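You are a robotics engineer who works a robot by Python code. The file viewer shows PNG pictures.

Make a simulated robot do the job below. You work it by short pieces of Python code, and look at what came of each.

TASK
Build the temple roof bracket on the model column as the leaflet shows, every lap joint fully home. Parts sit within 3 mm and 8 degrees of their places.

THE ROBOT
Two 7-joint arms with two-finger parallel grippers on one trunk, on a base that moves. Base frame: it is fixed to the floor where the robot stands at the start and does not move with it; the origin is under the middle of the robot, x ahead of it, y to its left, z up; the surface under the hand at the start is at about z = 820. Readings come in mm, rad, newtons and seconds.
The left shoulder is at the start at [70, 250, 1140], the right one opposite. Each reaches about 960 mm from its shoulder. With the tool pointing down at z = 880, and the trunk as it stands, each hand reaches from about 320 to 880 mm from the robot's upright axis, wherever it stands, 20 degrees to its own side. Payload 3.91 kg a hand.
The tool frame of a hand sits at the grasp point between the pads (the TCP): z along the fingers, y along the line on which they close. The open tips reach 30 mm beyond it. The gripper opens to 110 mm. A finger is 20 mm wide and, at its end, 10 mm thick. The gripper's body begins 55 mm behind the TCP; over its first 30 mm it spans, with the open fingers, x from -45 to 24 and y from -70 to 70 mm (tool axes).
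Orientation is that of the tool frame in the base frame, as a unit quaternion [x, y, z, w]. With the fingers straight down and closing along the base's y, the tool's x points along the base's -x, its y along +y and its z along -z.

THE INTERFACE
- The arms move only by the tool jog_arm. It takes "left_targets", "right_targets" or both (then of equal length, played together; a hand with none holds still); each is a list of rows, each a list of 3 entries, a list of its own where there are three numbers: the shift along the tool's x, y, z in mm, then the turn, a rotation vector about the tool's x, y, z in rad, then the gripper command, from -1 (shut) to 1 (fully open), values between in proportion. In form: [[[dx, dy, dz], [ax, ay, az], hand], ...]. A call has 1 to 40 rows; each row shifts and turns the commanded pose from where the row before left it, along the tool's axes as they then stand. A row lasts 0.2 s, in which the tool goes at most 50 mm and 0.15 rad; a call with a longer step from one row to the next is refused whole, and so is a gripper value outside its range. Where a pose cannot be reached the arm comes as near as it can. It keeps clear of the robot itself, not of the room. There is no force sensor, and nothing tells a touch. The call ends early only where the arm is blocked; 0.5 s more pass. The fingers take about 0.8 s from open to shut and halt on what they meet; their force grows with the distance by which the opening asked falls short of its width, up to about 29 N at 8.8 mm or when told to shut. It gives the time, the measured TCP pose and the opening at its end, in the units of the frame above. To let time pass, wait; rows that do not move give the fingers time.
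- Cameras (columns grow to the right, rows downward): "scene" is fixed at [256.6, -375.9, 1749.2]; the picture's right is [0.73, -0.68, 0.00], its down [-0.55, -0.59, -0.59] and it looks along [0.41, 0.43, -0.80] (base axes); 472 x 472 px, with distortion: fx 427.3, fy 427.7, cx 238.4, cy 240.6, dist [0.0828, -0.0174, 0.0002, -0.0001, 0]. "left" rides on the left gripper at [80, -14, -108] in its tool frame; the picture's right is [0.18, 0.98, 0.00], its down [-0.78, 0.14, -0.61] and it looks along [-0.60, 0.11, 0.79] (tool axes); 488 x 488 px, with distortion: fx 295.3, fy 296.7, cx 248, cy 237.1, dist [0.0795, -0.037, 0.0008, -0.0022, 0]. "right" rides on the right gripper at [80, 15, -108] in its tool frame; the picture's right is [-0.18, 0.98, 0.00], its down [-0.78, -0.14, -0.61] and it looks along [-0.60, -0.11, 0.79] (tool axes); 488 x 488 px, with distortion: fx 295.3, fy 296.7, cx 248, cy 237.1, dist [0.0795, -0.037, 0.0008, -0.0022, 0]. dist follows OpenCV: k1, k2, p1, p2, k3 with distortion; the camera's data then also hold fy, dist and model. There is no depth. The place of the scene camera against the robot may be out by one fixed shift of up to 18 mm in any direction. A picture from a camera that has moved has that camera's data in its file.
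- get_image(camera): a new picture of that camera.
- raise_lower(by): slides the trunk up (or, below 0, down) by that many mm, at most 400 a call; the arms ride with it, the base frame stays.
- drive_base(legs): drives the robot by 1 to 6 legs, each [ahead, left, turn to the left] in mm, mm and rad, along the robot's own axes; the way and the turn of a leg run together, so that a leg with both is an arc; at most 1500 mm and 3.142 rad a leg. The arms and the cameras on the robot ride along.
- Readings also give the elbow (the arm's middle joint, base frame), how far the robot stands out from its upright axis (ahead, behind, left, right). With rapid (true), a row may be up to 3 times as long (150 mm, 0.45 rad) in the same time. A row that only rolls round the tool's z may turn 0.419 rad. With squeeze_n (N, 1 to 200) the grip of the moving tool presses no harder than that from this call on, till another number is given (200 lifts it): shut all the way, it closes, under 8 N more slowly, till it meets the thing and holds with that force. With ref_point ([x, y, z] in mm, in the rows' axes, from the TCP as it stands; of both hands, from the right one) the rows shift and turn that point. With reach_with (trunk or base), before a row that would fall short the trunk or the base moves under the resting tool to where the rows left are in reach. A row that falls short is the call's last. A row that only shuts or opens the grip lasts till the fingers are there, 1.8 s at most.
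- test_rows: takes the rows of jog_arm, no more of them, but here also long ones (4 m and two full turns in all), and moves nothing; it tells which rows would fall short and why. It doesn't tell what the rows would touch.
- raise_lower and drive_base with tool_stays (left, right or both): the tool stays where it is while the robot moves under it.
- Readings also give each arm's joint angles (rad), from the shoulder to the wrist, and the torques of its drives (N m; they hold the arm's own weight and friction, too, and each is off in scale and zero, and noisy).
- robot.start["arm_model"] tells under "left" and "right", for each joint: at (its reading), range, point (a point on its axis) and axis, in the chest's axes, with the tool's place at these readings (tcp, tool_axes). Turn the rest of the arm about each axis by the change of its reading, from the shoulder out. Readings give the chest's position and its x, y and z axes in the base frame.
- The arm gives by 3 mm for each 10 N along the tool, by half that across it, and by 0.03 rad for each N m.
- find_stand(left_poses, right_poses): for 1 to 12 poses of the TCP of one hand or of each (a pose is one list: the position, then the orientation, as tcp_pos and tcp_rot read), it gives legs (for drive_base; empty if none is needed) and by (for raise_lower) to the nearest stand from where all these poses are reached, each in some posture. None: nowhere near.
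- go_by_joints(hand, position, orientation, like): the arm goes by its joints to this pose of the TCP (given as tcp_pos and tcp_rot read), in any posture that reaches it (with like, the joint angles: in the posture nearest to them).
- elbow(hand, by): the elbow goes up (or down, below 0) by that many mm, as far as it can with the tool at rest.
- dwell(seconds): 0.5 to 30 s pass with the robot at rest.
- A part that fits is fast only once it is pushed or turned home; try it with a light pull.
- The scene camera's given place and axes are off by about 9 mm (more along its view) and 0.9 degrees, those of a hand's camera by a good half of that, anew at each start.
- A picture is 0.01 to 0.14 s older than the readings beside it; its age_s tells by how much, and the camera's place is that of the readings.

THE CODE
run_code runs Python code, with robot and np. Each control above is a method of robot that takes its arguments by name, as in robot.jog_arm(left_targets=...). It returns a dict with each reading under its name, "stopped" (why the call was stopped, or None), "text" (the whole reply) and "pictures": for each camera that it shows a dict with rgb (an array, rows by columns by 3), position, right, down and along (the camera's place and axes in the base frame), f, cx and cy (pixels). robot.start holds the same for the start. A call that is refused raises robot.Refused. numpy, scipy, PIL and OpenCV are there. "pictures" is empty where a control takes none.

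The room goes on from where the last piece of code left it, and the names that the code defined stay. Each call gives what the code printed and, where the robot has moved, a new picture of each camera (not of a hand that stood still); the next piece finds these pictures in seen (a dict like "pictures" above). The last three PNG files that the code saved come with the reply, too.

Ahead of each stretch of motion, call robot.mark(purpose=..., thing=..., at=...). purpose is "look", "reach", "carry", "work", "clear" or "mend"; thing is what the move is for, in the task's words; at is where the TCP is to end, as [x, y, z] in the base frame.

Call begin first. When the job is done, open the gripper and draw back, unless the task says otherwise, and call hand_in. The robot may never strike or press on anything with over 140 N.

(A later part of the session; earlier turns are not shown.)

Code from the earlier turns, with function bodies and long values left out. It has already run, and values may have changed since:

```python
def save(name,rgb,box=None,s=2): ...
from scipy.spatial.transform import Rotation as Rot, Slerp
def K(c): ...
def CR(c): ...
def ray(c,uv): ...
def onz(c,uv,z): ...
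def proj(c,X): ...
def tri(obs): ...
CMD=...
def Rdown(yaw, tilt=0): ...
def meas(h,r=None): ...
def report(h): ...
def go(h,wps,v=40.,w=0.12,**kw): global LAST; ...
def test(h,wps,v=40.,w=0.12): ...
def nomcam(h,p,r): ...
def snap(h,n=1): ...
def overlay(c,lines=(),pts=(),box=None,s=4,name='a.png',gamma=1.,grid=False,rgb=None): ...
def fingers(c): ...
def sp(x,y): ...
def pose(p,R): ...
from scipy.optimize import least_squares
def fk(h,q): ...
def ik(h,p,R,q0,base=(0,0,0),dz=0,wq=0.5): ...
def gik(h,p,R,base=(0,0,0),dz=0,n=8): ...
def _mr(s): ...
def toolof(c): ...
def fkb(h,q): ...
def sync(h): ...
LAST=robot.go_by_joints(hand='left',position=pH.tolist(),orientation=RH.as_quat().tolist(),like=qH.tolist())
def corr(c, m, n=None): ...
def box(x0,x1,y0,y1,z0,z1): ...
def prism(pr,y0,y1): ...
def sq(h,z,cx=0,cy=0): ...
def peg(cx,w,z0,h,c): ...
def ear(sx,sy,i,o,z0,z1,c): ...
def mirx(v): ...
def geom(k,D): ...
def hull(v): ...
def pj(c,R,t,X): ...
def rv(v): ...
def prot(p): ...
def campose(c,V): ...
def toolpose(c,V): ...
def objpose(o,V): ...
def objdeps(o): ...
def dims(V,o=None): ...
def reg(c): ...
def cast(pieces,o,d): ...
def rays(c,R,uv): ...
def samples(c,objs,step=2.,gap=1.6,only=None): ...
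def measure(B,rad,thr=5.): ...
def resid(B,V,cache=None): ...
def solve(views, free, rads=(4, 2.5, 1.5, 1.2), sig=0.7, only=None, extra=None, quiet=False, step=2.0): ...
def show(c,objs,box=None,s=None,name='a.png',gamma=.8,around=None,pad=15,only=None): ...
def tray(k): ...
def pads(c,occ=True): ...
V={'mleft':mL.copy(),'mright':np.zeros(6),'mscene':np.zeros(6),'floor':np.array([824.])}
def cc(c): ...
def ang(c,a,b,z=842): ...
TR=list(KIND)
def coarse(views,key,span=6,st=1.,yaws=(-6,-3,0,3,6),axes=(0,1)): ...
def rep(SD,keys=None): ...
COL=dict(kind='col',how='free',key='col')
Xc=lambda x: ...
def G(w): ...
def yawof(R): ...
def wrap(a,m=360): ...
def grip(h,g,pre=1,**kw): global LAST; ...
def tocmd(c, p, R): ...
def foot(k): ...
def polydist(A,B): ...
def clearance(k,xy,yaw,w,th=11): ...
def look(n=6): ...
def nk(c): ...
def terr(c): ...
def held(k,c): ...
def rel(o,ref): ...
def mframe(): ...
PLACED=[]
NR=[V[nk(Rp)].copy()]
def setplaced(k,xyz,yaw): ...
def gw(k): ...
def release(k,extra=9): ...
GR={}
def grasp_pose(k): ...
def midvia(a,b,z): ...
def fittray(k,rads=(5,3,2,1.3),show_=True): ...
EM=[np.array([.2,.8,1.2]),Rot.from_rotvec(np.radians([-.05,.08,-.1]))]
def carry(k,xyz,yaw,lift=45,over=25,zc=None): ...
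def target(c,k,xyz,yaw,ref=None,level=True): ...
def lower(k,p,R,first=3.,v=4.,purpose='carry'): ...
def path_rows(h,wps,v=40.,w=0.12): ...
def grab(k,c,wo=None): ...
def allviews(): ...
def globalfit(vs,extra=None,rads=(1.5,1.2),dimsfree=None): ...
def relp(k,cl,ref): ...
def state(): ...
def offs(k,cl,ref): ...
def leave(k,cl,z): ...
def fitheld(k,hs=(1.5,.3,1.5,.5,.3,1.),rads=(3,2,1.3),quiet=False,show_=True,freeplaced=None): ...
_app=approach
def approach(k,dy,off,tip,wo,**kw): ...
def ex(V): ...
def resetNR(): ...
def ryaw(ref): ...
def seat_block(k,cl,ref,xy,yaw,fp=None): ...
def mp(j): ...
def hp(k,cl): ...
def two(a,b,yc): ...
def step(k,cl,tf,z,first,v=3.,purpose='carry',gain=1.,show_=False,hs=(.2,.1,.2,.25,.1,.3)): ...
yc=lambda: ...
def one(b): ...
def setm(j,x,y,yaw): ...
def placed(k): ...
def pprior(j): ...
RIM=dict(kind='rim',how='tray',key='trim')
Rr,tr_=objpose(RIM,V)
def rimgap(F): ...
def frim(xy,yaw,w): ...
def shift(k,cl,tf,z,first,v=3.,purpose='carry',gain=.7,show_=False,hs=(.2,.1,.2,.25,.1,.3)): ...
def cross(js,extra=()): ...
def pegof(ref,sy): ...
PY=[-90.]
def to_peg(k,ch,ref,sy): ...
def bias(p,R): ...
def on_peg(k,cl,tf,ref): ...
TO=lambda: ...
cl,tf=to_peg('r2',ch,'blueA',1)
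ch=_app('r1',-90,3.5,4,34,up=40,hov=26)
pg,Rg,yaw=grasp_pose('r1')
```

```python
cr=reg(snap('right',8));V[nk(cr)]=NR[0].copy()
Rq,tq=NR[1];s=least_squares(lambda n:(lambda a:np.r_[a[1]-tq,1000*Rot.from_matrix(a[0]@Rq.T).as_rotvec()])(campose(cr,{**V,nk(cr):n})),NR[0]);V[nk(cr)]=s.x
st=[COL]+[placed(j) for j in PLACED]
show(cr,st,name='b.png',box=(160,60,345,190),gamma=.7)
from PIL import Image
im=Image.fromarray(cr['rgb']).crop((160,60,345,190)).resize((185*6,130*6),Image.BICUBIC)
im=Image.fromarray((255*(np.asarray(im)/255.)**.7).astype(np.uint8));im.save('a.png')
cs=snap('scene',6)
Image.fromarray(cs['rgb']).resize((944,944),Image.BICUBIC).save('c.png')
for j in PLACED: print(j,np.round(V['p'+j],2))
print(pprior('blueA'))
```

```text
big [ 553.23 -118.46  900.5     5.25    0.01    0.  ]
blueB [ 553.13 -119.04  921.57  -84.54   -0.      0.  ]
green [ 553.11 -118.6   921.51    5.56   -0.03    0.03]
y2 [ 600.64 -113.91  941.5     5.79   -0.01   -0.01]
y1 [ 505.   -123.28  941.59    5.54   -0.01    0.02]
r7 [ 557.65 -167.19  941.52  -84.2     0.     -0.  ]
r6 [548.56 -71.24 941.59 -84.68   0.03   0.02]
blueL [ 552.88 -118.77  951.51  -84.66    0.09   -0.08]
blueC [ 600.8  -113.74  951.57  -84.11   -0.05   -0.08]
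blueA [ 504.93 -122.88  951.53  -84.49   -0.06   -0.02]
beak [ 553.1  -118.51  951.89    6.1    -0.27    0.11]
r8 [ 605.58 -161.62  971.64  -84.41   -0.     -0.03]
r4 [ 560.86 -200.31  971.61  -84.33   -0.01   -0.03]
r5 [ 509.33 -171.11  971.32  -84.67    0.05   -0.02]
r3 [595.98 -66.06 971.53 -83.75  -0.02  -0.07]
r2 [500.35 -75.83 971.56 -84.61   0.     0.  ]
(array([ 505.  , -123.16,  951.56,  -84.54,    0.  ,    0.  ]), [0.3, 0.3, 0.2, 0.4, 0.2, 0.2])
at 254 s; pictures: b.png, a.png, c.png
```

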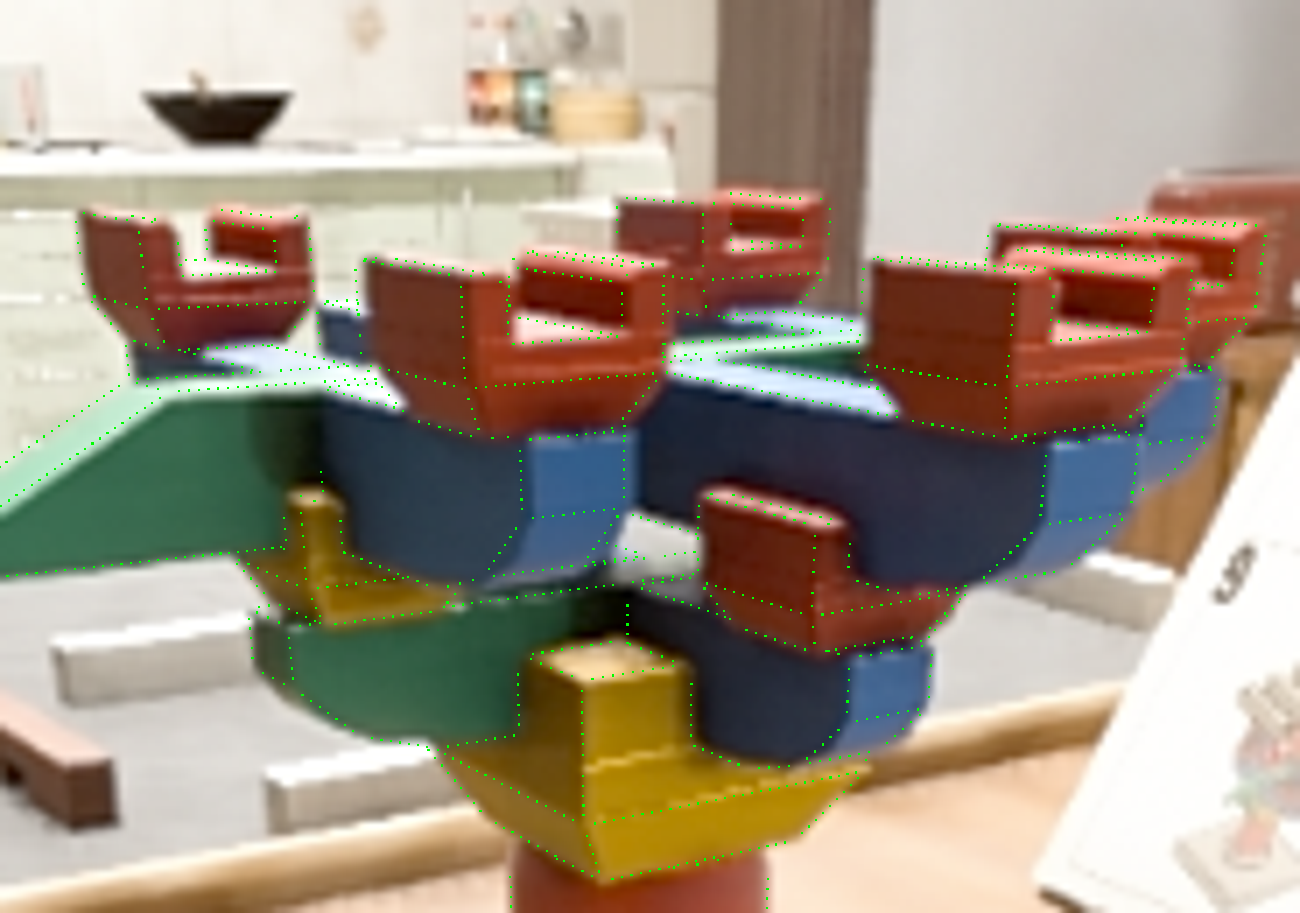

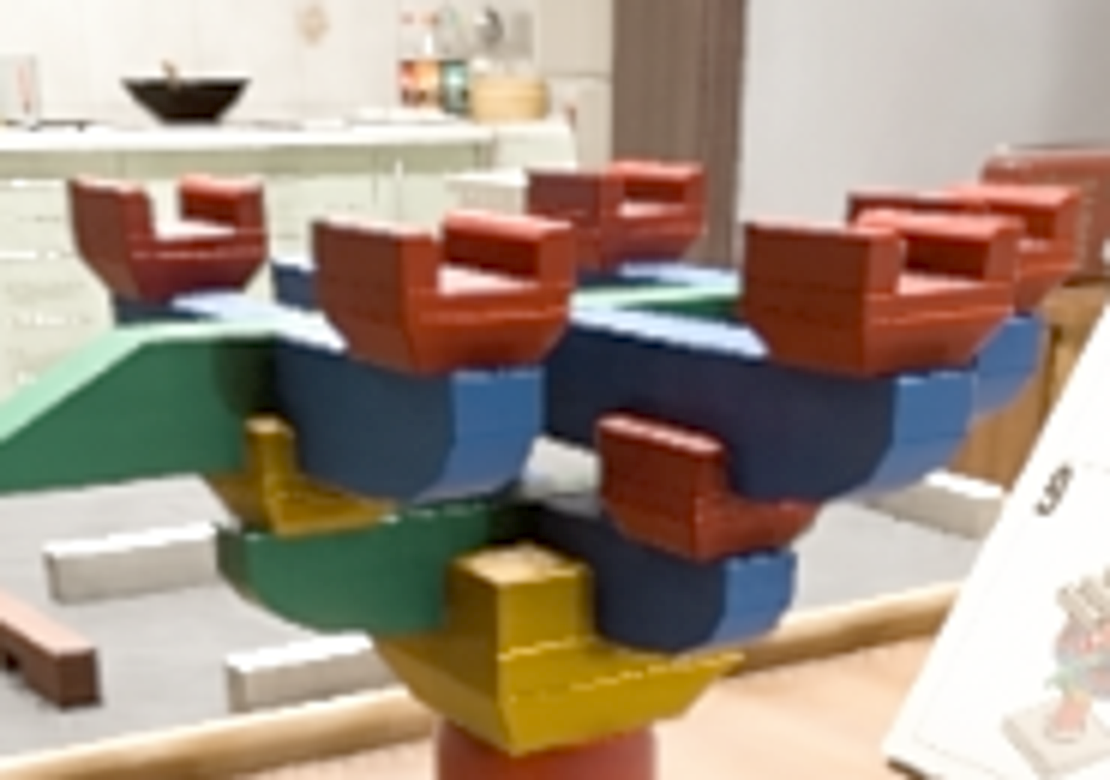

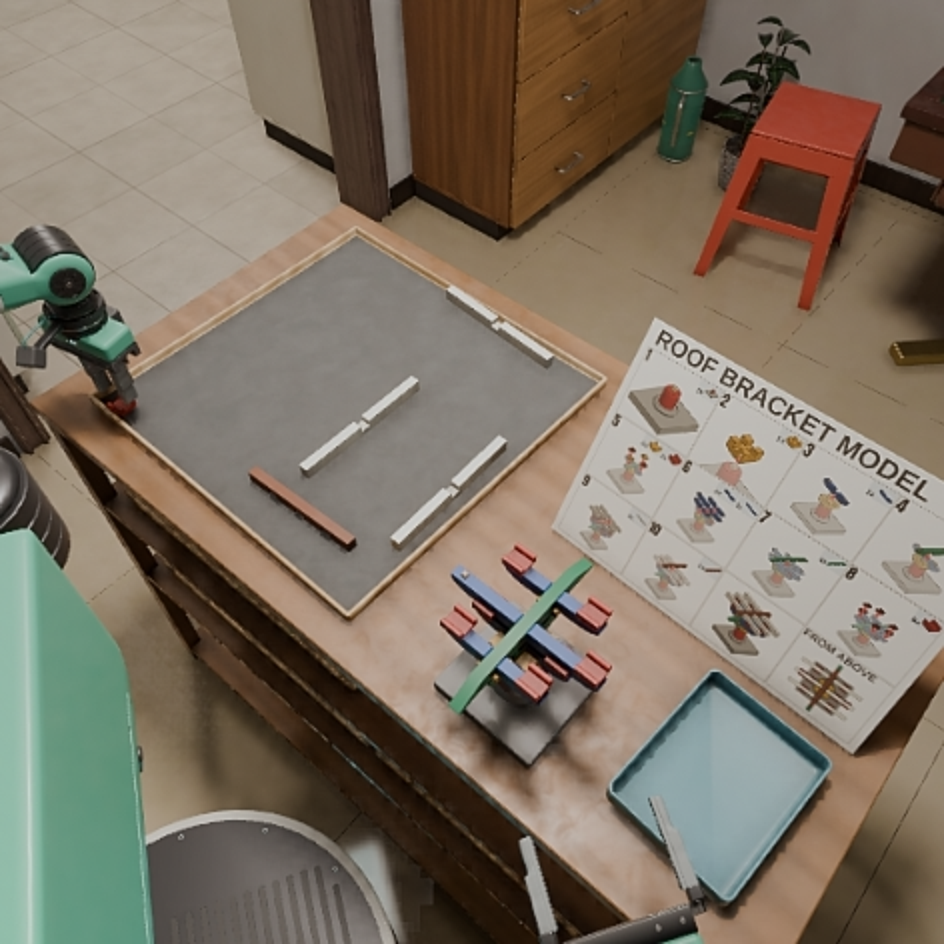

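```python
import copy
Vs=copy.deepcopy(V)
fr={nk(cr):(None,[.5,.5,.5,1,1,1])}
for j in PLACED: fr['p'+j]=pprior(j)
for j in ['r2','r5','blueA','beak','y1']: fr['p'+j]=(pprior(j)[0],[.5,.5,3,3,3,3])
solve([(cr,st)],fr,rads=(3,2,1.3),quiet=True)
for j in ['r2','r5','blueA','beak','y1','r3','r8','r4']: print(j,np.round(V['p'+j],2),np.round(Vs['p'+j],2))
show(cr,st,name='b.png',box=(160,70,260,150),gamma=.7)
V.update(Vs)
print(GR['r1'],V['tr1'],PY,CMD['left'],EM)
```

```text
r2 [500.39 -75.84 971.89 -84.88   0.03   0.07] [500.35 -75.83 971.56 -84.61   0.     0.  ]
r5 [ 510.03 -171.4   971.73  -84.32    0.32   -0.49] [ 509.33 -171.11  971.32  -84.67    0.05   -0.02]
blueA [ 505.33 -123.21  951.49  -83.99    0.26   -0.16] [ 504.93 -122.88  951.53  -84.49   -0.06   -0.02]
beak [ 553.14 -118.58  951.69    5.96    1.15    0.03] [ 553.1  -118.51  951.89    6.1    -0.27    0.11]
y1 [ 504.93 -123.25  941.39    6.03   -0.11    0.37] [ 505.   -123.28  941.59    5.54   -0.01    0.02]
r3 [596.   -65.93 971.56 -84.12  -0.01  -0.03] [595.98 -66.06 971.53 -83.75  -0.02  -0.07]
r8 [ 605.58 -161.62  971.65  -84.38   -0.01   -0.03] [ 605.58 -161.62  971.64  -84.41   -0.     -0.03]
r4 [ 560.91 -200.33  971.67  -84.31   -0.01   -0.03] [ 560.86 -200.31  971.61  -84.33   -0.01   -0.03]
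{'dy': -90, 'off': 3.5, 'tip': 4, 'wo': 34} [431.15 554.96   0.   109.23   0.     0.  ] [-90.0] [array([435.57, 555.21, 886.72]), Rotation.from_matrix(array([[-0.95, -0.32,  0.  ],
                            [-0.32,  0.95, -0.  ],
                            [-0.  , -0.  , -1.  ]])), -0.38181818181818183] [array([ 0.9,  0.5, -0.3]), Rotation.from_matrix(array([[ 1., -0.,  0.],
                            [ 0.,  1., -0.],
                            [-0.,  0.,  1.]]))]
at 254 s; pictures: b.png
```

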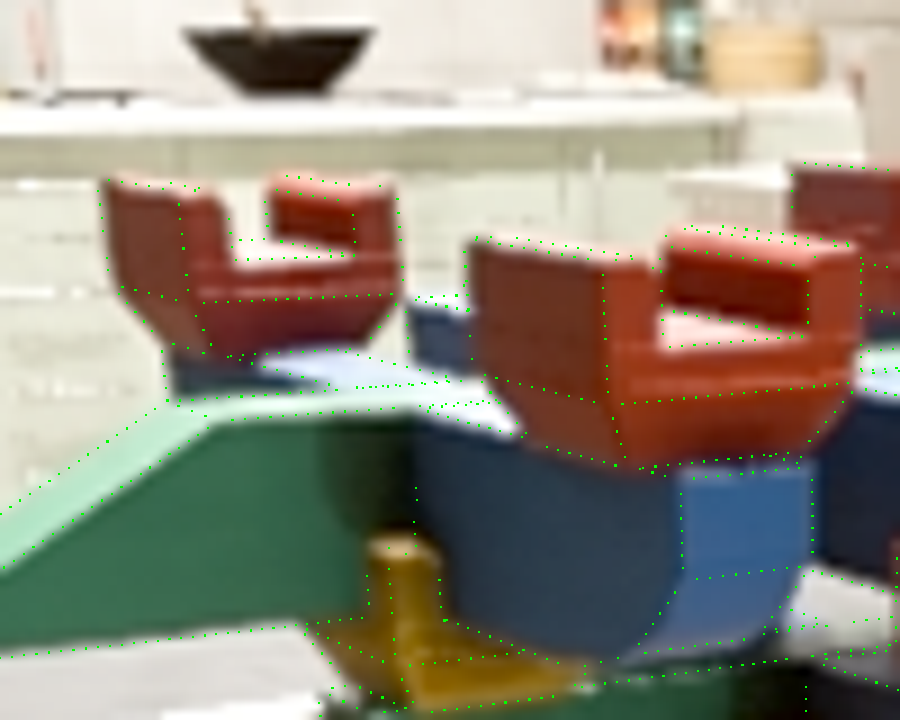

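```python
V['pr5'][:2]=[509.8,-171.3];V['pblueA'][:2]=[505.1,-123.1]
PY[0]=90.
cl,tf=to_peg('r1',ch,'blueL',1)
```

```text
left t 254.7 pos [434.6 554.9 859.5] err [-2.3  -0.81 -0.46] roterr(deg) [0.46 0.42 0.1 ] w 34.5 stopped None
true [434.38 556.18 860.28] true-cmd [-2.52  0.47  0.31] [0.3  0.5  0.16]
edges found 0.83
left t 255.3 pos [434.9 554.4 859.7] err [-2.   -1.31 -0.26] roterr(deg) [0.33 0.52 0.1 ] w 25.4 stopped None
expected in hand [ -3.35   0.2  -33.56  89.9    0.    -0.18]
left t 260.3 pos [ 549.3  -36.8 1017. ] err [ 1.52  0.5  -0.36] roterr(deg) [0.15 0.22 0.61] w 25.4 stopped None
joints [1.564, 0.82, -1.386, 2.136, 1.669, -1.723, 1.847]
in hand [ -3.33   0.05 -34.22  90.15   0.03  -0.21] | on model [-0.2  81.3  83.02] [ 0.27  0.24 90.04]
true [ 548.85  -37.03 1017.72] true-cmd [1.07 0.27 0.36] [0.1  0.4  0.33]
hover off [-0.08 -0.68] 83.02062859639045
at 260 s; pictures: scene, left, a.png, b.png
```

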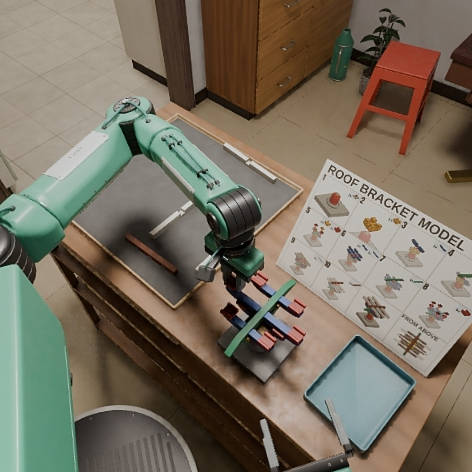

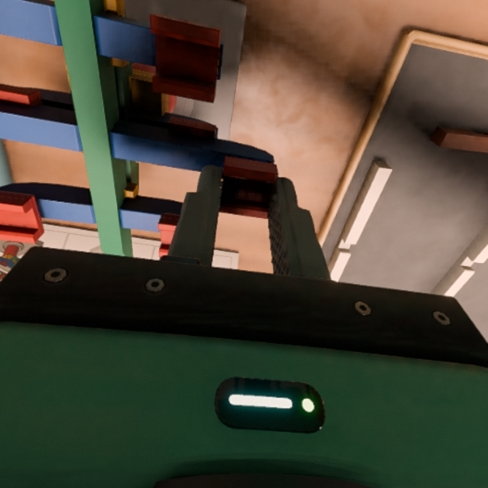

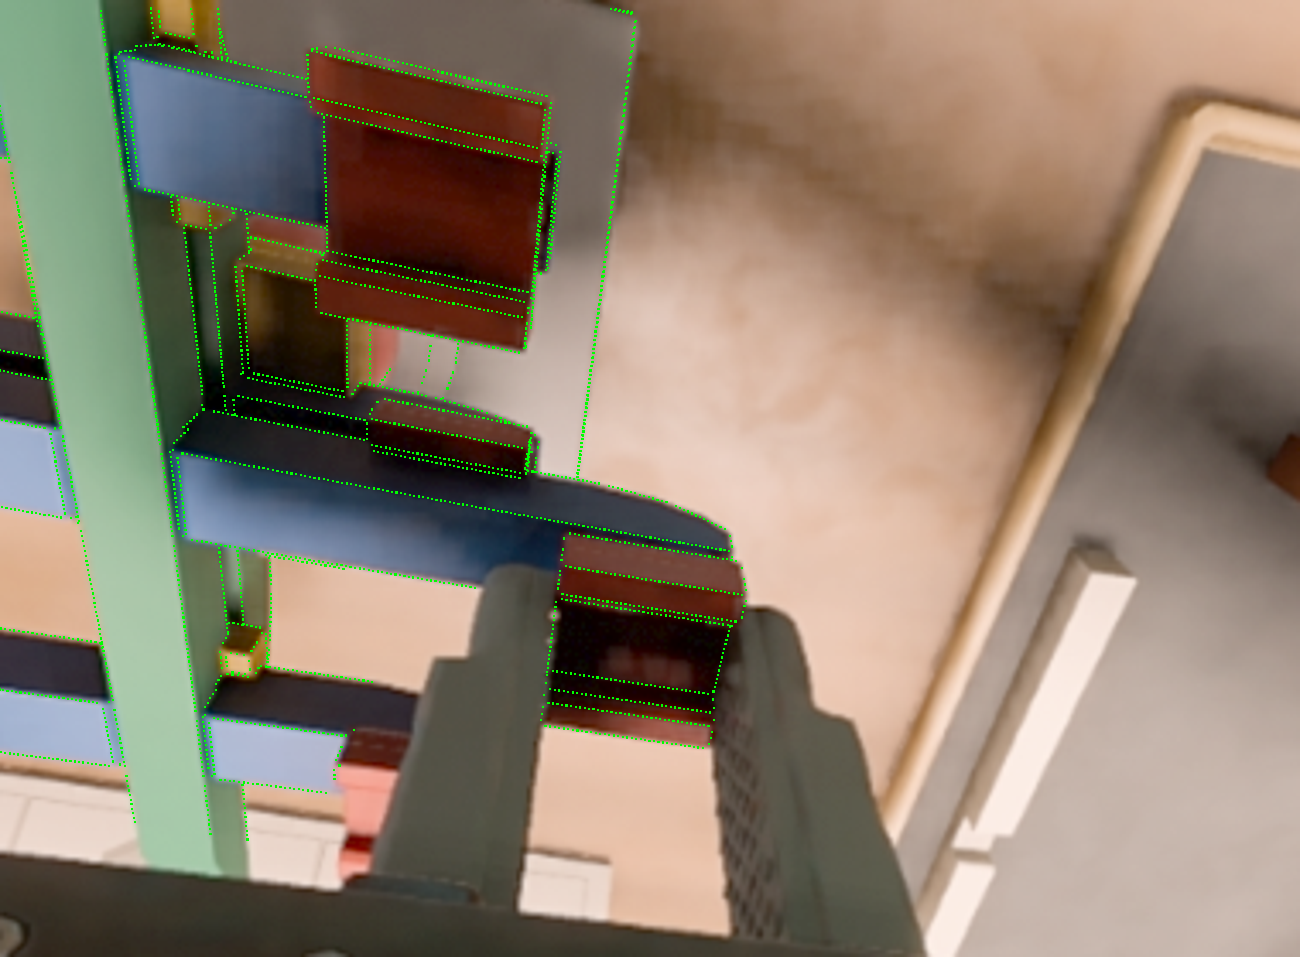

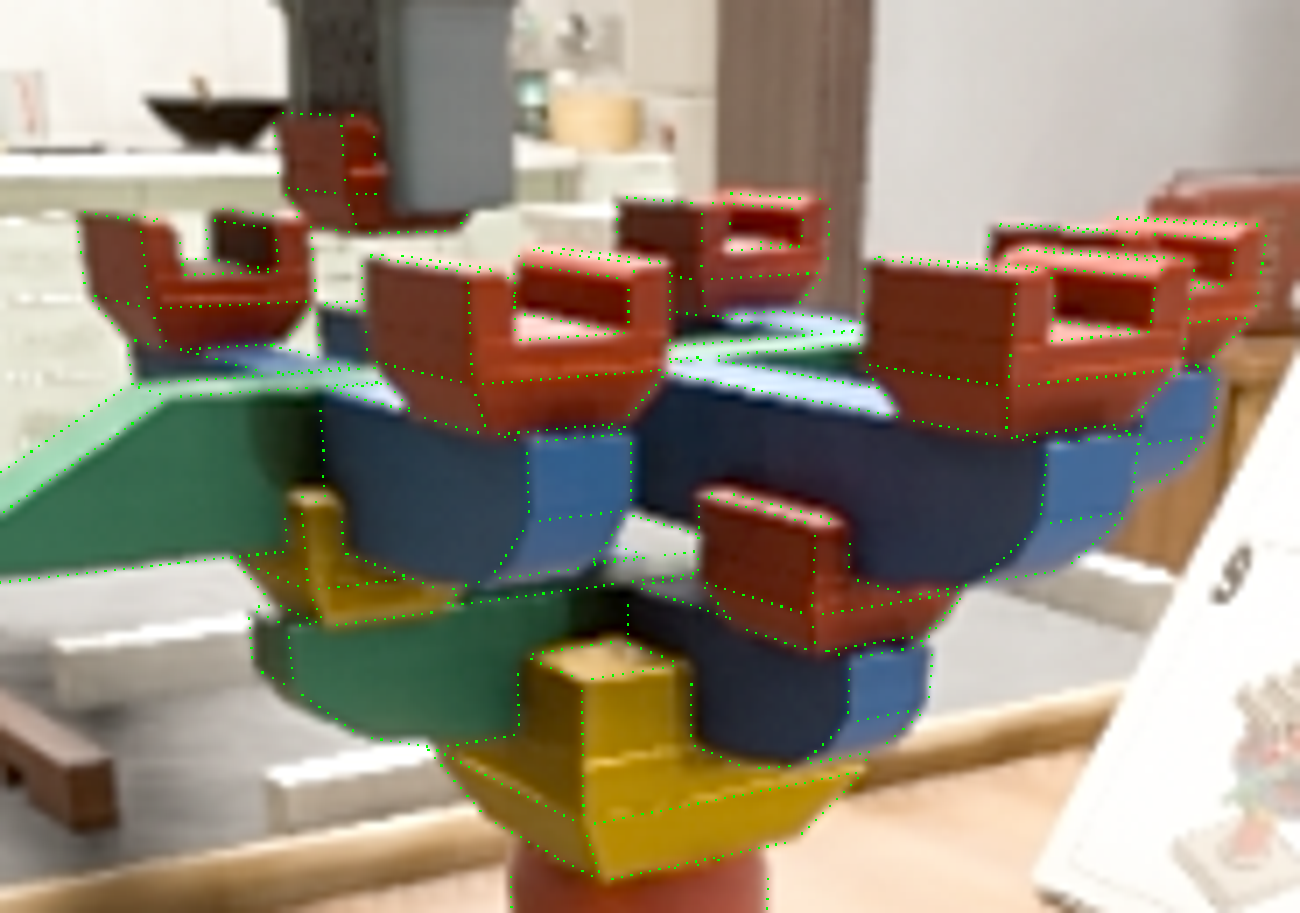

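```python
cl,e,z=step('r1',cl,tf,77.9,2.5,gain=.7,hs=(.15,.1,.15,.2,.1,.2),show_=True)
print(V['pblueL'])
```

```text
left t 261.3 pos [ 548.6  -37.4 1010.2] err [ 1.   -0.54 -2.06] roterr(deg) [0.12 0.65 0.4 ] w 25.4 stopped None
in hand [ -3.31   0.04 -34.24  90.18   0.03  -0.22] | on model [-0.42 82.08 77.4 ] [ 0.35  0.25 89.6 ]
true [ 548.57  -36.32 1012.11] true-cmd [ 0.97  0.53 -0.15] [0.11 0.79 0.11]
>> r1 off [-0.32  0.07] yaw off -0.06 z 77.4 pitch 0.06
[ 552.9  -118.48  951.44  -84.66    0.     -0.11]
at 261 s; pictures: scene, left, a.png, b.png
```

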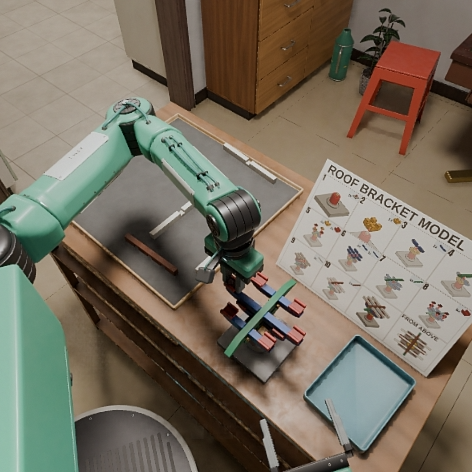

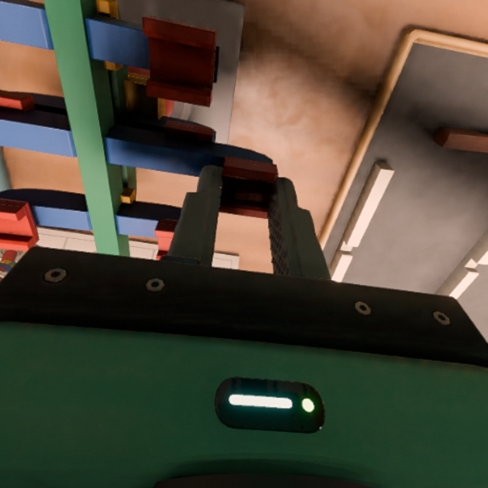

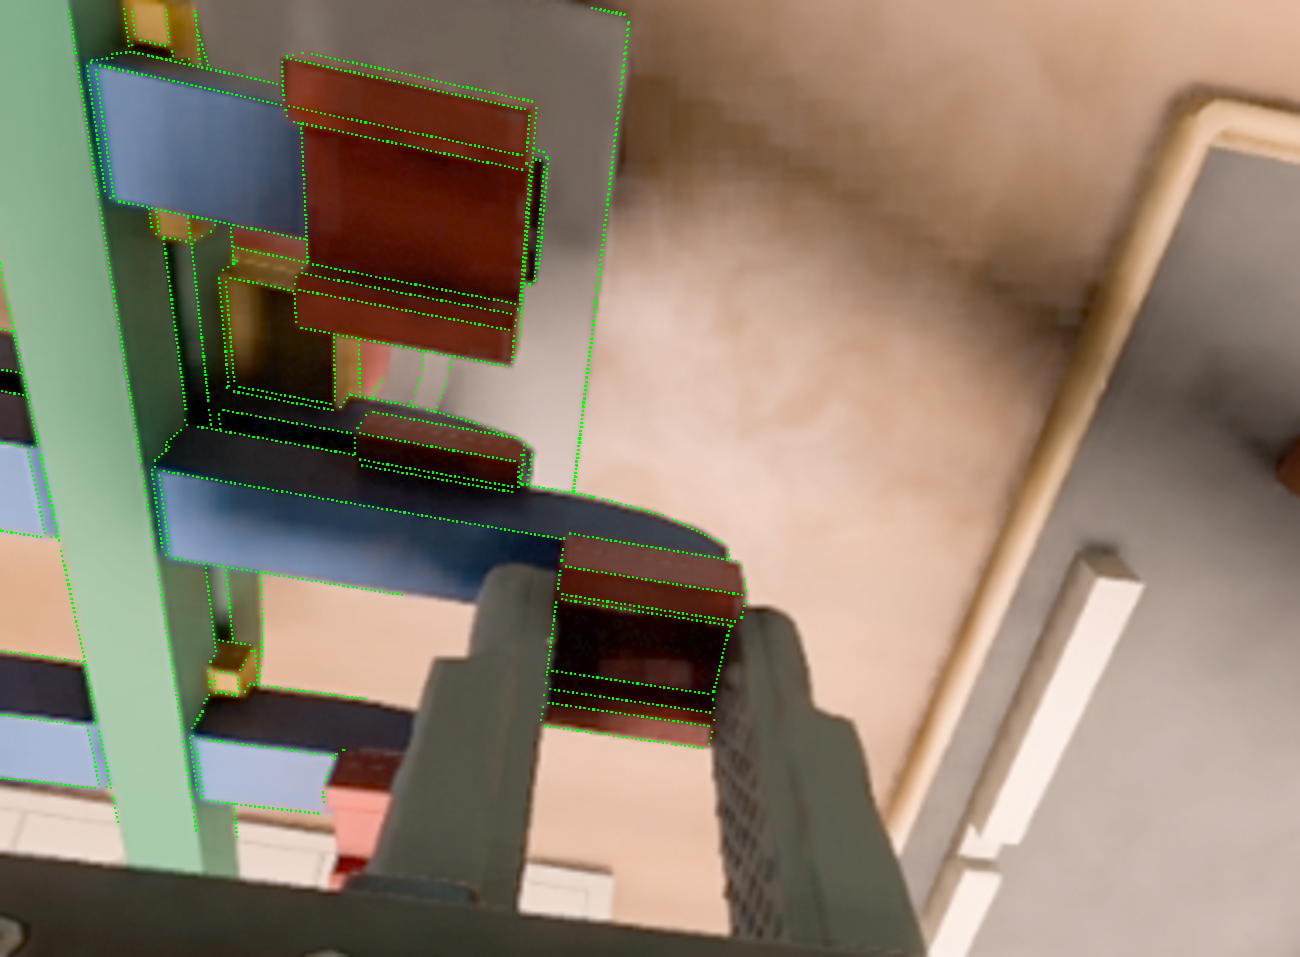

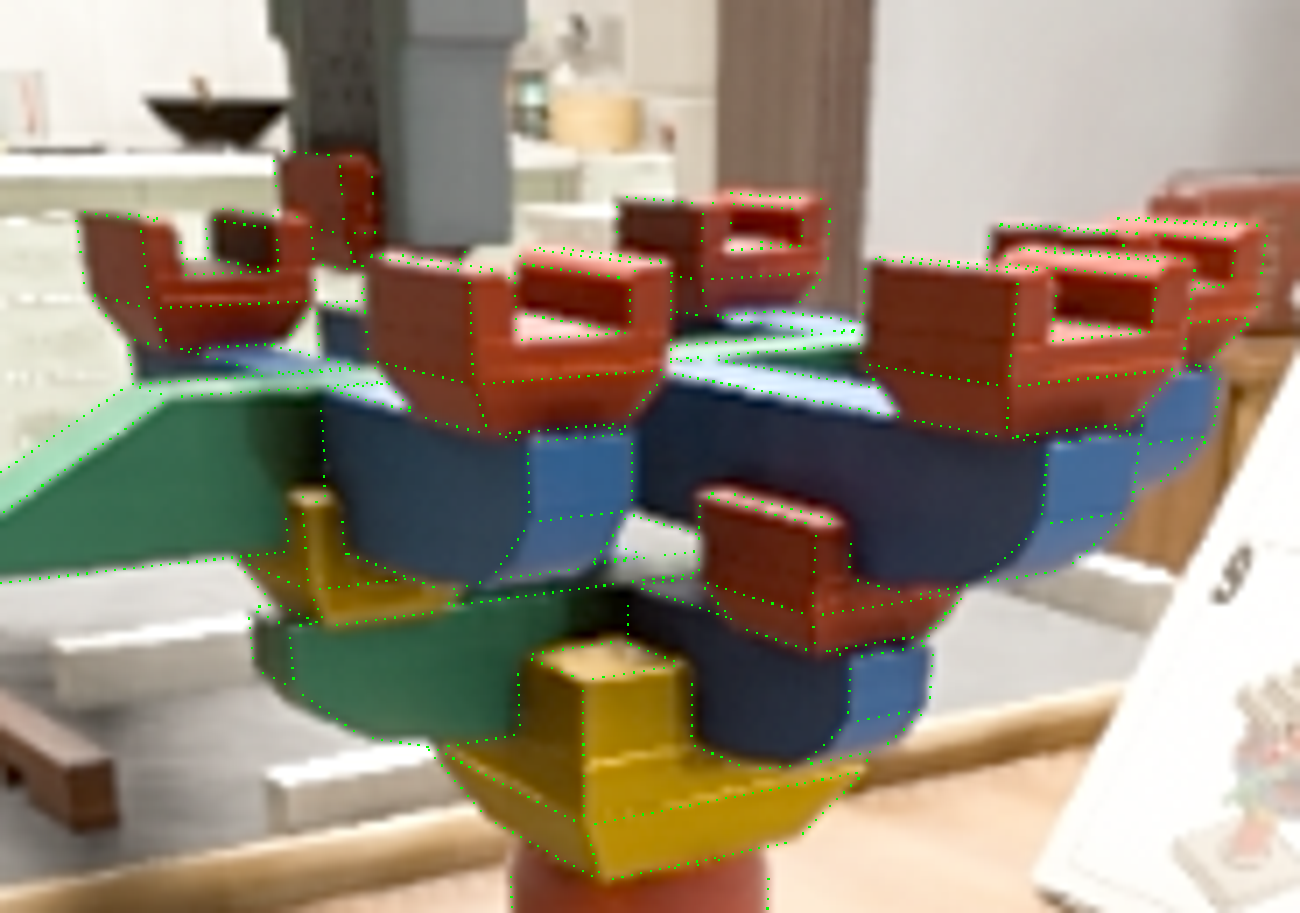

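```python
cl,e,z=shift('r1',cl,tf,71.8,.6,v=2.5,gain=.5,show_=True);print(V['pblueL'])
```

```text
left t 262.5 pos [ 550.5  -36.6 1004.8] err [ 2.74  0.28 -1.86] roterr(deg) [0.23 0.66 0.4 ] w 25.4 stopped None
in hand [ -3.28   0.02 -34.27  90.19   0.04  -0.25] | on model [ 0.12 82.14 71.49] [ 0.26  0.11 89.65]
true [ 549.01  -36.21 1006.23] true-cmd [ 1.25  0.67 -0.43] [0.15 0.69 0.15]
>> r1 off [-0.06  0.12] yaw off 0.13 z 71.49 pitch 0.1
[ 552.97 -118.45  951.45  -84.79   -0.01   -0.1 ]
at 263 s; pictures: scene, left, a.png, b.png
```

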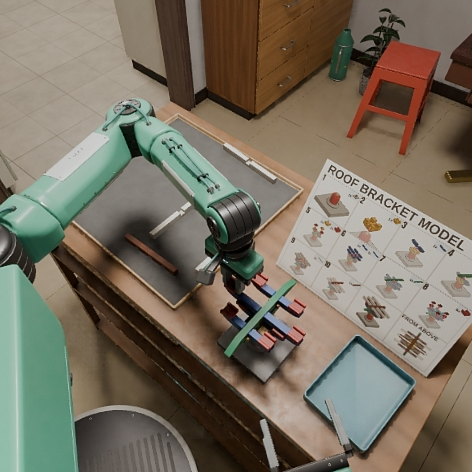

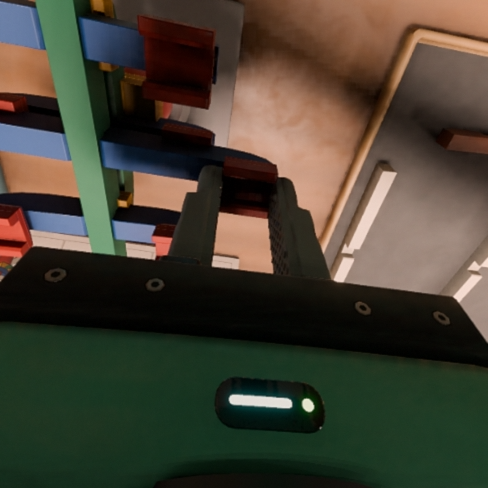

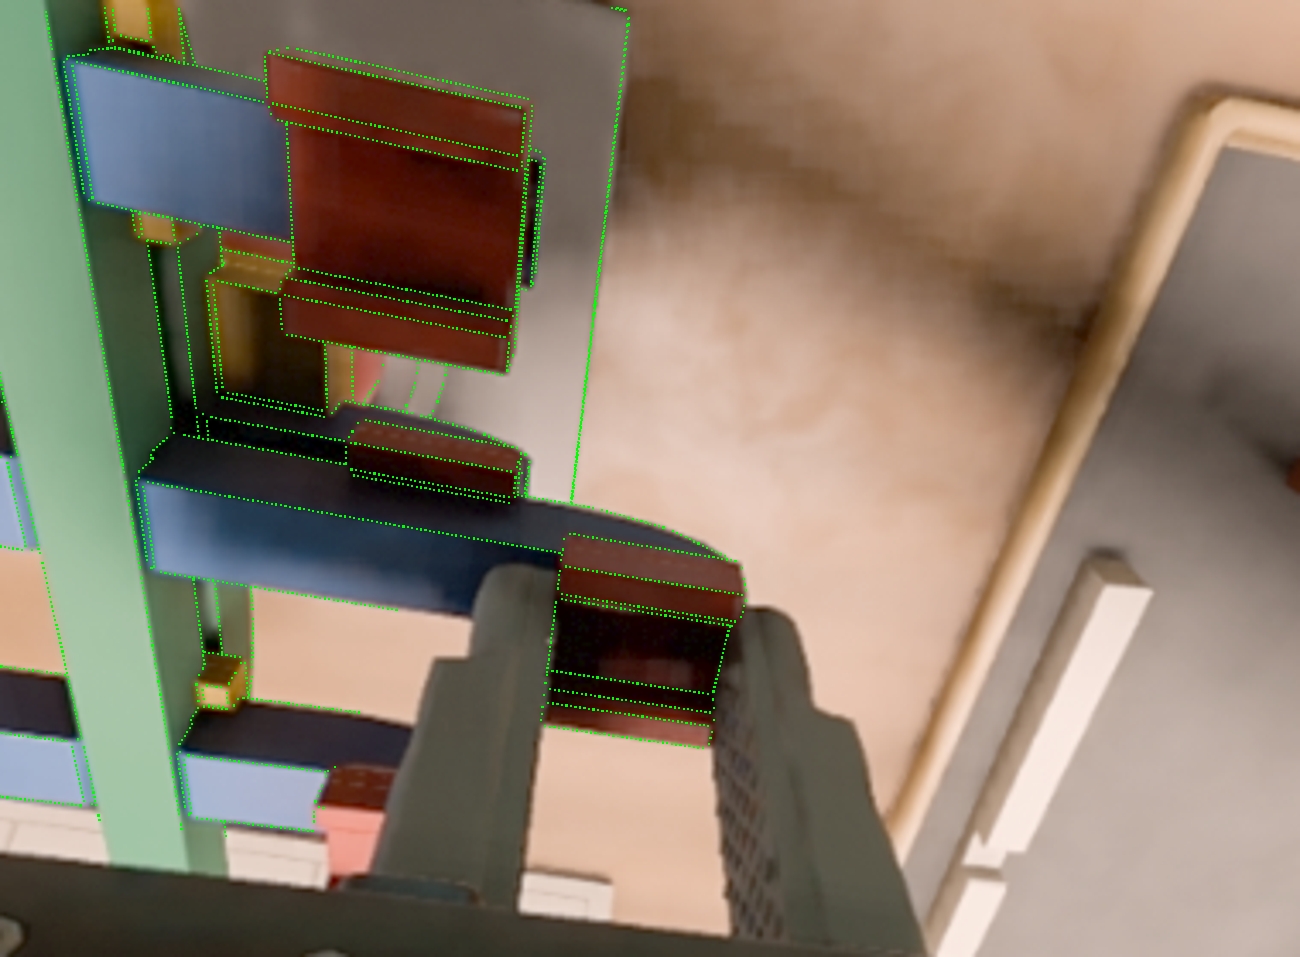

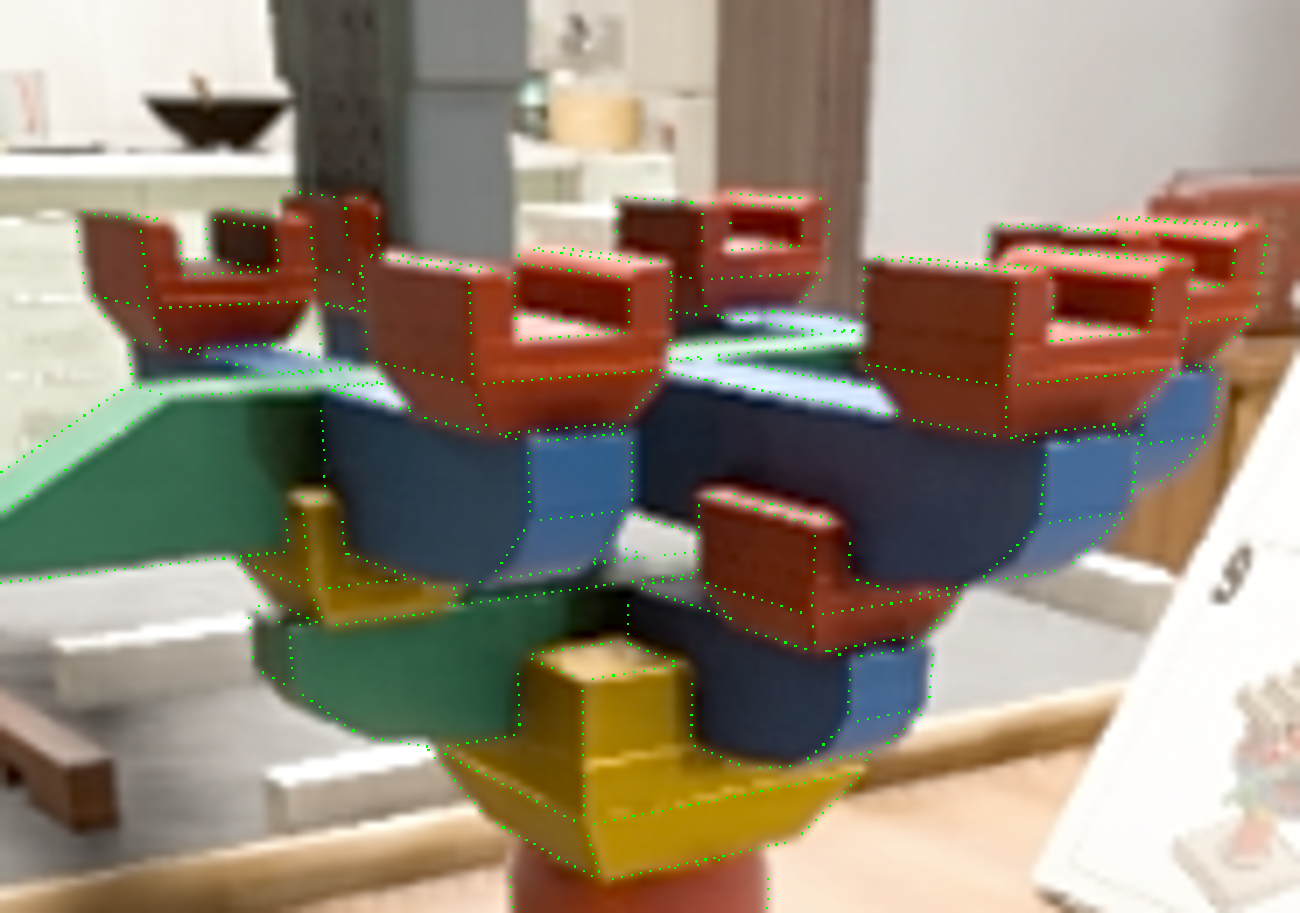

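```python
leave('r1',cl,71.05);release('r1',10);PY[0]=-90.
print(TR,[ (k,V['t'+k]) for k in TR],RIM if not callable(RIM) else '')
```

```text
left t 263.1 pos [ 550.3  -36.9 1005.1] err [ 2.54 -0.02 -1.56] roterr(deg) [-0.22  0.41  0.51] w 36.5 stopped None
['brown', 'whiteA', 'whiteB', 'whiteC'] [('brown', array([509.97, 240.91,   0.  , -81.38,   0.  ,   0.  ])), ('whiteA', array([654.25, 298.05,   0.  ,   6.18,   0.  ,   0.  ])), ('whiteB', array([669.64, 129.49,   0.  ,   7.42,   0.  ,   0.  ])), ('whiteC', array([931.98, 314.06,   0.  , -88.12,   0.  ,   0.  ]))] {'kind': 'rim', 'how': 'tray', 'key': 'trim', 'wt': 0.15}
at 263 s; pictures: scene, left
```

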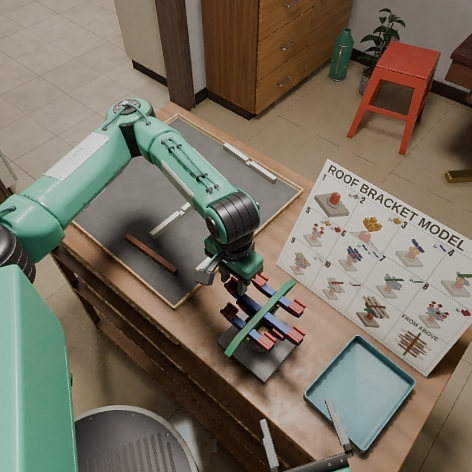

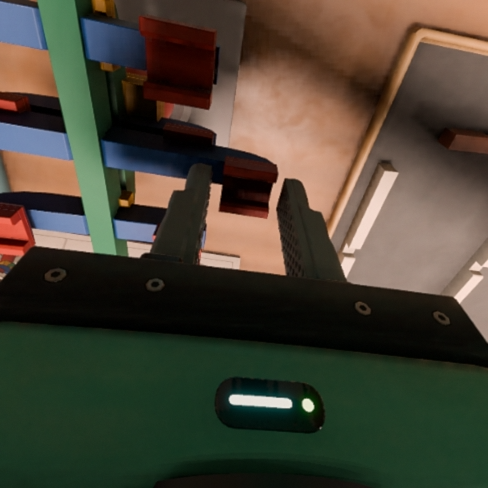

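```python
for k in ['whiteA','whiteB','whiteC','brown']:
    for off in (-19,19):
        t=V['t'+k];u=np.array([np.cos(np.radians(t[3])),np.sin(np.radians(t[3]))])
        print(k,off,[frim(t[:2]+off*u,t[3],w) for w in (14,22,26)],rimgap(foot(k)))
print({k:V[k] for k in V if k.startswith('dR')},tr_,V['trim'])
print({k:GR[k] for k in GR})
state()
```

```text
whiteA -19 [[np.float64(180.5), np.float64(184.3)], [np.float64(176.5), np.float64(184.2)], [np.float64(174.5), np.float64(184.2)]] 105.5
whiteA 19 [[np.float64(180.8), np.float64(204.8)], [np.float64(176.8), np.float64(208.8)], [np.float64(174.8), np.float64(210.8)]] 105.5
whiteB -19 [[np.float64(10.6), np.float64(34.6)], [np.float64(6.6), np.float64(38.6)], [np.float64(4.6), np.float64(40.6)]] 18.2
whiteB 19 [[np.float64(11.8), np.float64(35.8)], [np.float64(7.8), np.float64(39.7)], [np.float64(5.8), np.float64(41.7)]] 18.2
whiteC -19 [[np.float64(16.3), np.float64(-7.6)], [np.float64(20.3), np.float64(-11.6)], [np.float64(22.3), np.float64(-13.6)]] -2.7
whiteC 19 [[np.float64(18.8), np.float64(-5.1)], [np.float64(22.8), np.float64(-9.1)], [np.float64(24.8), np.float64(-11.1)]] -2.7
brown -19 [[np.float64(45.8), np.float64(69.7)], [np.float64(41.8), np.float64(73.7)], [np.float64(39.8), np.float64(75.7)]] 52.6
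brown 19 [[np.float64(47.7), np.float64(71.7)], [np.float64(43.7), np.float64(75.7)], [np.float64(41.7), np.float64(77.7)]] 52.6
{'dRx': array([513.06]), 'dRy': array([528.93]), 'dRt': array([5.2]), 'dRh': array([11.06])} [685.91 363.01 826.72] [685.91 363.01   0.     5.64   0.     0.  ]
{'blueB': {'dy': 0, 'off': 39, 'tip': 5, 'wo': 30}, 'green': {'dy': 0, 'off': 39, 'tip': 5, 'wo': 26}, 'y2': {'dy': 0, 'off': 0, 'tip': 3, 'wo': 40}, 'y1': {'dy': 0, 'off': 0, 'tip': 3.3, 'wo': 37}, 'r7': {'dy': 0, 'off': 0, 'tip': 3.2, 'wo': 37}, 'r6': {'dy': 0, 'off': 0, 'tip': 3.2, 'wo': 38}, 'blueL': {'dy': 0, 'off': 20, 'tip': 6, 'wo': 28}, 'blueC': {'dy': 0, 'off': 24.5, 'tip': 8.5, 'wo': 28}, 'blueA': {'dy': 0, 'off': 20, 'tip': 13, 'wo': 28}, 'beak': {'dy': 0, 'off': 23, 'tip': 9, 'wo': 28}, 'r8': {'dy': 0, 'off': 0, 'tip': 3.2, 'wo': 38}, 'r4': {'dy': 0, 'off': 0, 'tip': 3.2, 'wo': 38}, 'r5': {'dy': 0, 'off': 0, 'tip': 3.2, 'wo': 38}, 'r3': {'dy': 0, 'off': 0, 'tip': 3.2, 'wo': 38}, 'r2': {'dy': 0, 'off': 0, 'tip': 3.2, 'wo': 35}, 'r1': {'dy': -90, 'off': 3.5, 'tip': 4, 'wo': 34}}
   big [0. 0. 0.] -0.46 [0.01 0.  ]
   blueB [-0.14 -0.54 21.06] -90.25 [-0.01 -0.  ]
   green [-0.14 -0.06 21.06] -0.09 [-0.05  0.01]
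   y2 [47.71 -0.11 41.04] 0.06 [-0.02 -0.01]
   y1 [-48.55  -0.37  41.04] 0.1 [0.06 0.01]
   r7 [ -0.34 -48.65  41.  ] -90.05 [-0.02  0.01]
   r6 [-0.   47.53 41.06] -90.42 [-0.    0.02]
   blueL [-0.21  0.01 50.95] -90.47 [-0.01 -0.1 ]
   blueC [47.92  0.31 51.05] -89.59 [-0.06 -0.16]
   blueA [-48.41  -0.7   51.03] -90.1 [0.03 0.03]
   beak [-0.01 -0.19 51.02] 0.5 [ 0.06 -0.01]
   r8 [ 47.99 -48.02  71.15] -90.14 [-0.    0.01]
   r4 [ -0.58 -82.07  71.15] -90.1 [-0.03 -0.06]
   r5 [-48.36 -48.31  71.19] -90.19 [ 0.02 -0.  ]
   r3 [47.85 48.19 71.04] -89.82 [-0.01 -0.01]
   r2 [-48.4   47.24  71.14] -89.96 [-0.01  0.02]
   r1 [ 0.41 82.33 71.06] 89.65 [0. 0.]
at 263 s; pictures: none, as the robot has not moved
```

```python
ch=approach('whiteB',0,19,8,26,up=40,hov=30)
t=V['twhiteB'];u=np.array([np.cos(np.radians(t[3])),np.sin(np.radians(t[3]))]);print(frim(t[:2]+19*u,t[3],26))
```

```text
finger clearance [(np.float64(153.1), 'brown'), (np.float64(137.6), 'whiteA')] yaw 7.4
left t 266.4 pos [689.5 132.3 893.7] err [ 0.12  0.75 -1.02] roterr(deg) [0.09 0.45 0.07] w 26.3 stopped None
left 162  twhiteA:62/62,0.22 twhiteB:294/340,0.40 trim:108/181,0.49
true [689.04 132.74 894.41] true-cmd [-0.33  1.19 -0.31] [-0.05  0.3   0.14]
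whiteB [669.52 129.94   7.3 ] moved [-0.12  0.44 -0.12]
[np.float64(6.2), np.float64(42.2)]
at 266 s; pictures: scene, left, a.png
```

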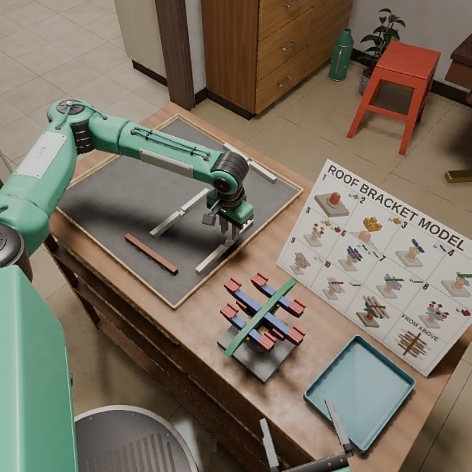

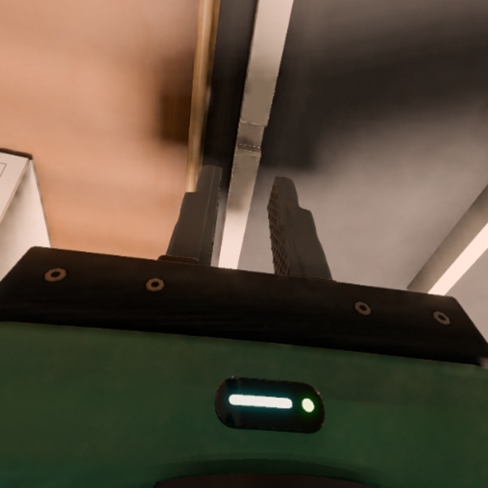

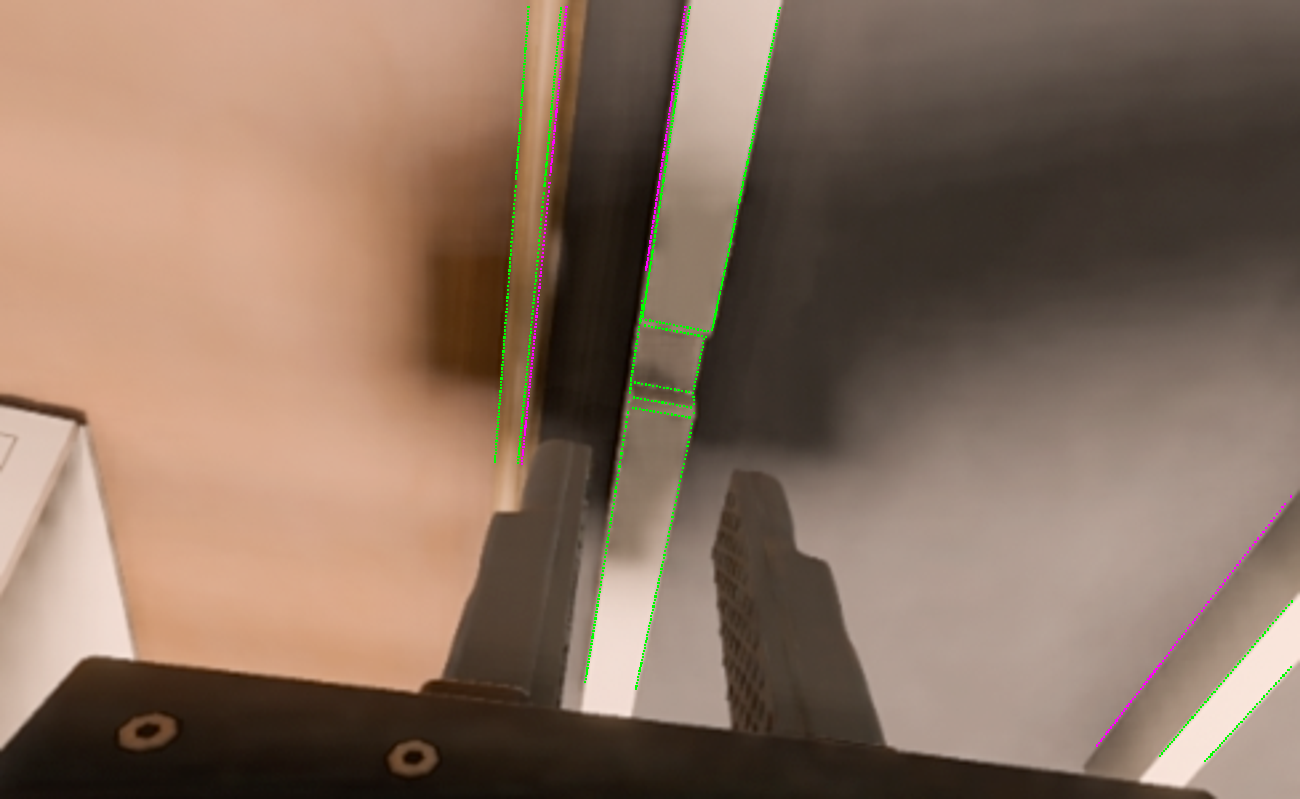

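```python
import cv2
cs=seen['scene']
def ray(c,uv):
    K=np.array([[c['f'],0,c['cx']],[0,c.get('fy',c['f']),c['cy']],[0,0,1.]]);n=cv2.undistortPoints(np.array([[uv]],float),K,np.array(c['dist'],float))[0,0]
    return np.array(c['position'],float),n[0]*np.array(c['right'])+n[1]*np.array(c['down'])+np.array(c['along'])
def hit(c,uv,z):
    o,d=ray(c,uv);return o+d*(z-o[2])/d[2]
print(hit(cs,(276.5,264),822),hit(cs,(427,376),822),hit(cs,(264,382),830))
for z in (1000,1050,1100): print(z,hit(cs,(327.5,159),z))
```

```text
[745.2   0.8 822. ] [ 773.21 -417.28  822.  ] [ 504.26 -191.71  830.  ]
1000 [ 972.99   60.   1000.  ]
1050 [ 925.18   30.9  1050.  ]
1100 [ 877.37    1.81 1100.  ]
at 266 s; pictures: none, as the robot has not moved
```

```python
k='whiteB';c2=grab(k,ch)
YC=-0.2
tf=lambda:two('r1','r4',YC);xy,yaw=tf();print(xy,yaw)
carry(k,[xy[0],xy[1],95],yaw,lift=50,over=30)
cl,cr,d,a=fitheld(k,hs=(1.,.3,.8,.4,.3,.5),rads=(4,3,2,1.3),quiet=True);d,y,t=hp(k,cl);print('hover off',d[:2]-tf()[0],d[2],y-tf()[1],t)
```

```text
left t 267.7 pos [688.1 131.8 863.3] err [-0.6   0.64 -1.73] roterr(deg) [-0.08  0.65  0.19] w 26.3 stopped None
true [687.92 131.98 864.22] true-cmd [-0.77  0.82 -0.81] [0.05 0.58 0.25]
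edges found 0.88
left t 268.3 pos [687.6 131.7 863.3] err [-1.1   0.54 -1.73] roterr(deg) [0.28 0.44 0.3 ] w 12.8 stopped None
expected in hand [-18.34   0.2  -37.59  -0.1    0.    -0.26]
[-0.38 -0.2 ] -90.34482690420019
left t 273.1 pos [ 556.5 -137.1 1032. ] err [ 2.74  0.32 -1.31] roterr(deg) [0.29 0.12 0.44] w 12.8 stopped None
joints [1.623, 0.557, -1.422, 1.915, 1.672, -1.724, 0.316]
in hand [-17.84   0.11 -37.72  -0.05  -0.02  -0.14] | on model [ 0.3  -0.67 94.47] [  0.07   0.17 -90.23]
true [ 555.47 -136.81 1032.61] true-cmd [ 1.72  0.6  -0.7 ] [0.17 0.1  0.27]
hover off [ 0.74 -0.47] 94.47258127977705 0.15960404819281848 -0.15361334052584083
at 273 s; pictures: scene, left, a.png, b.png
```

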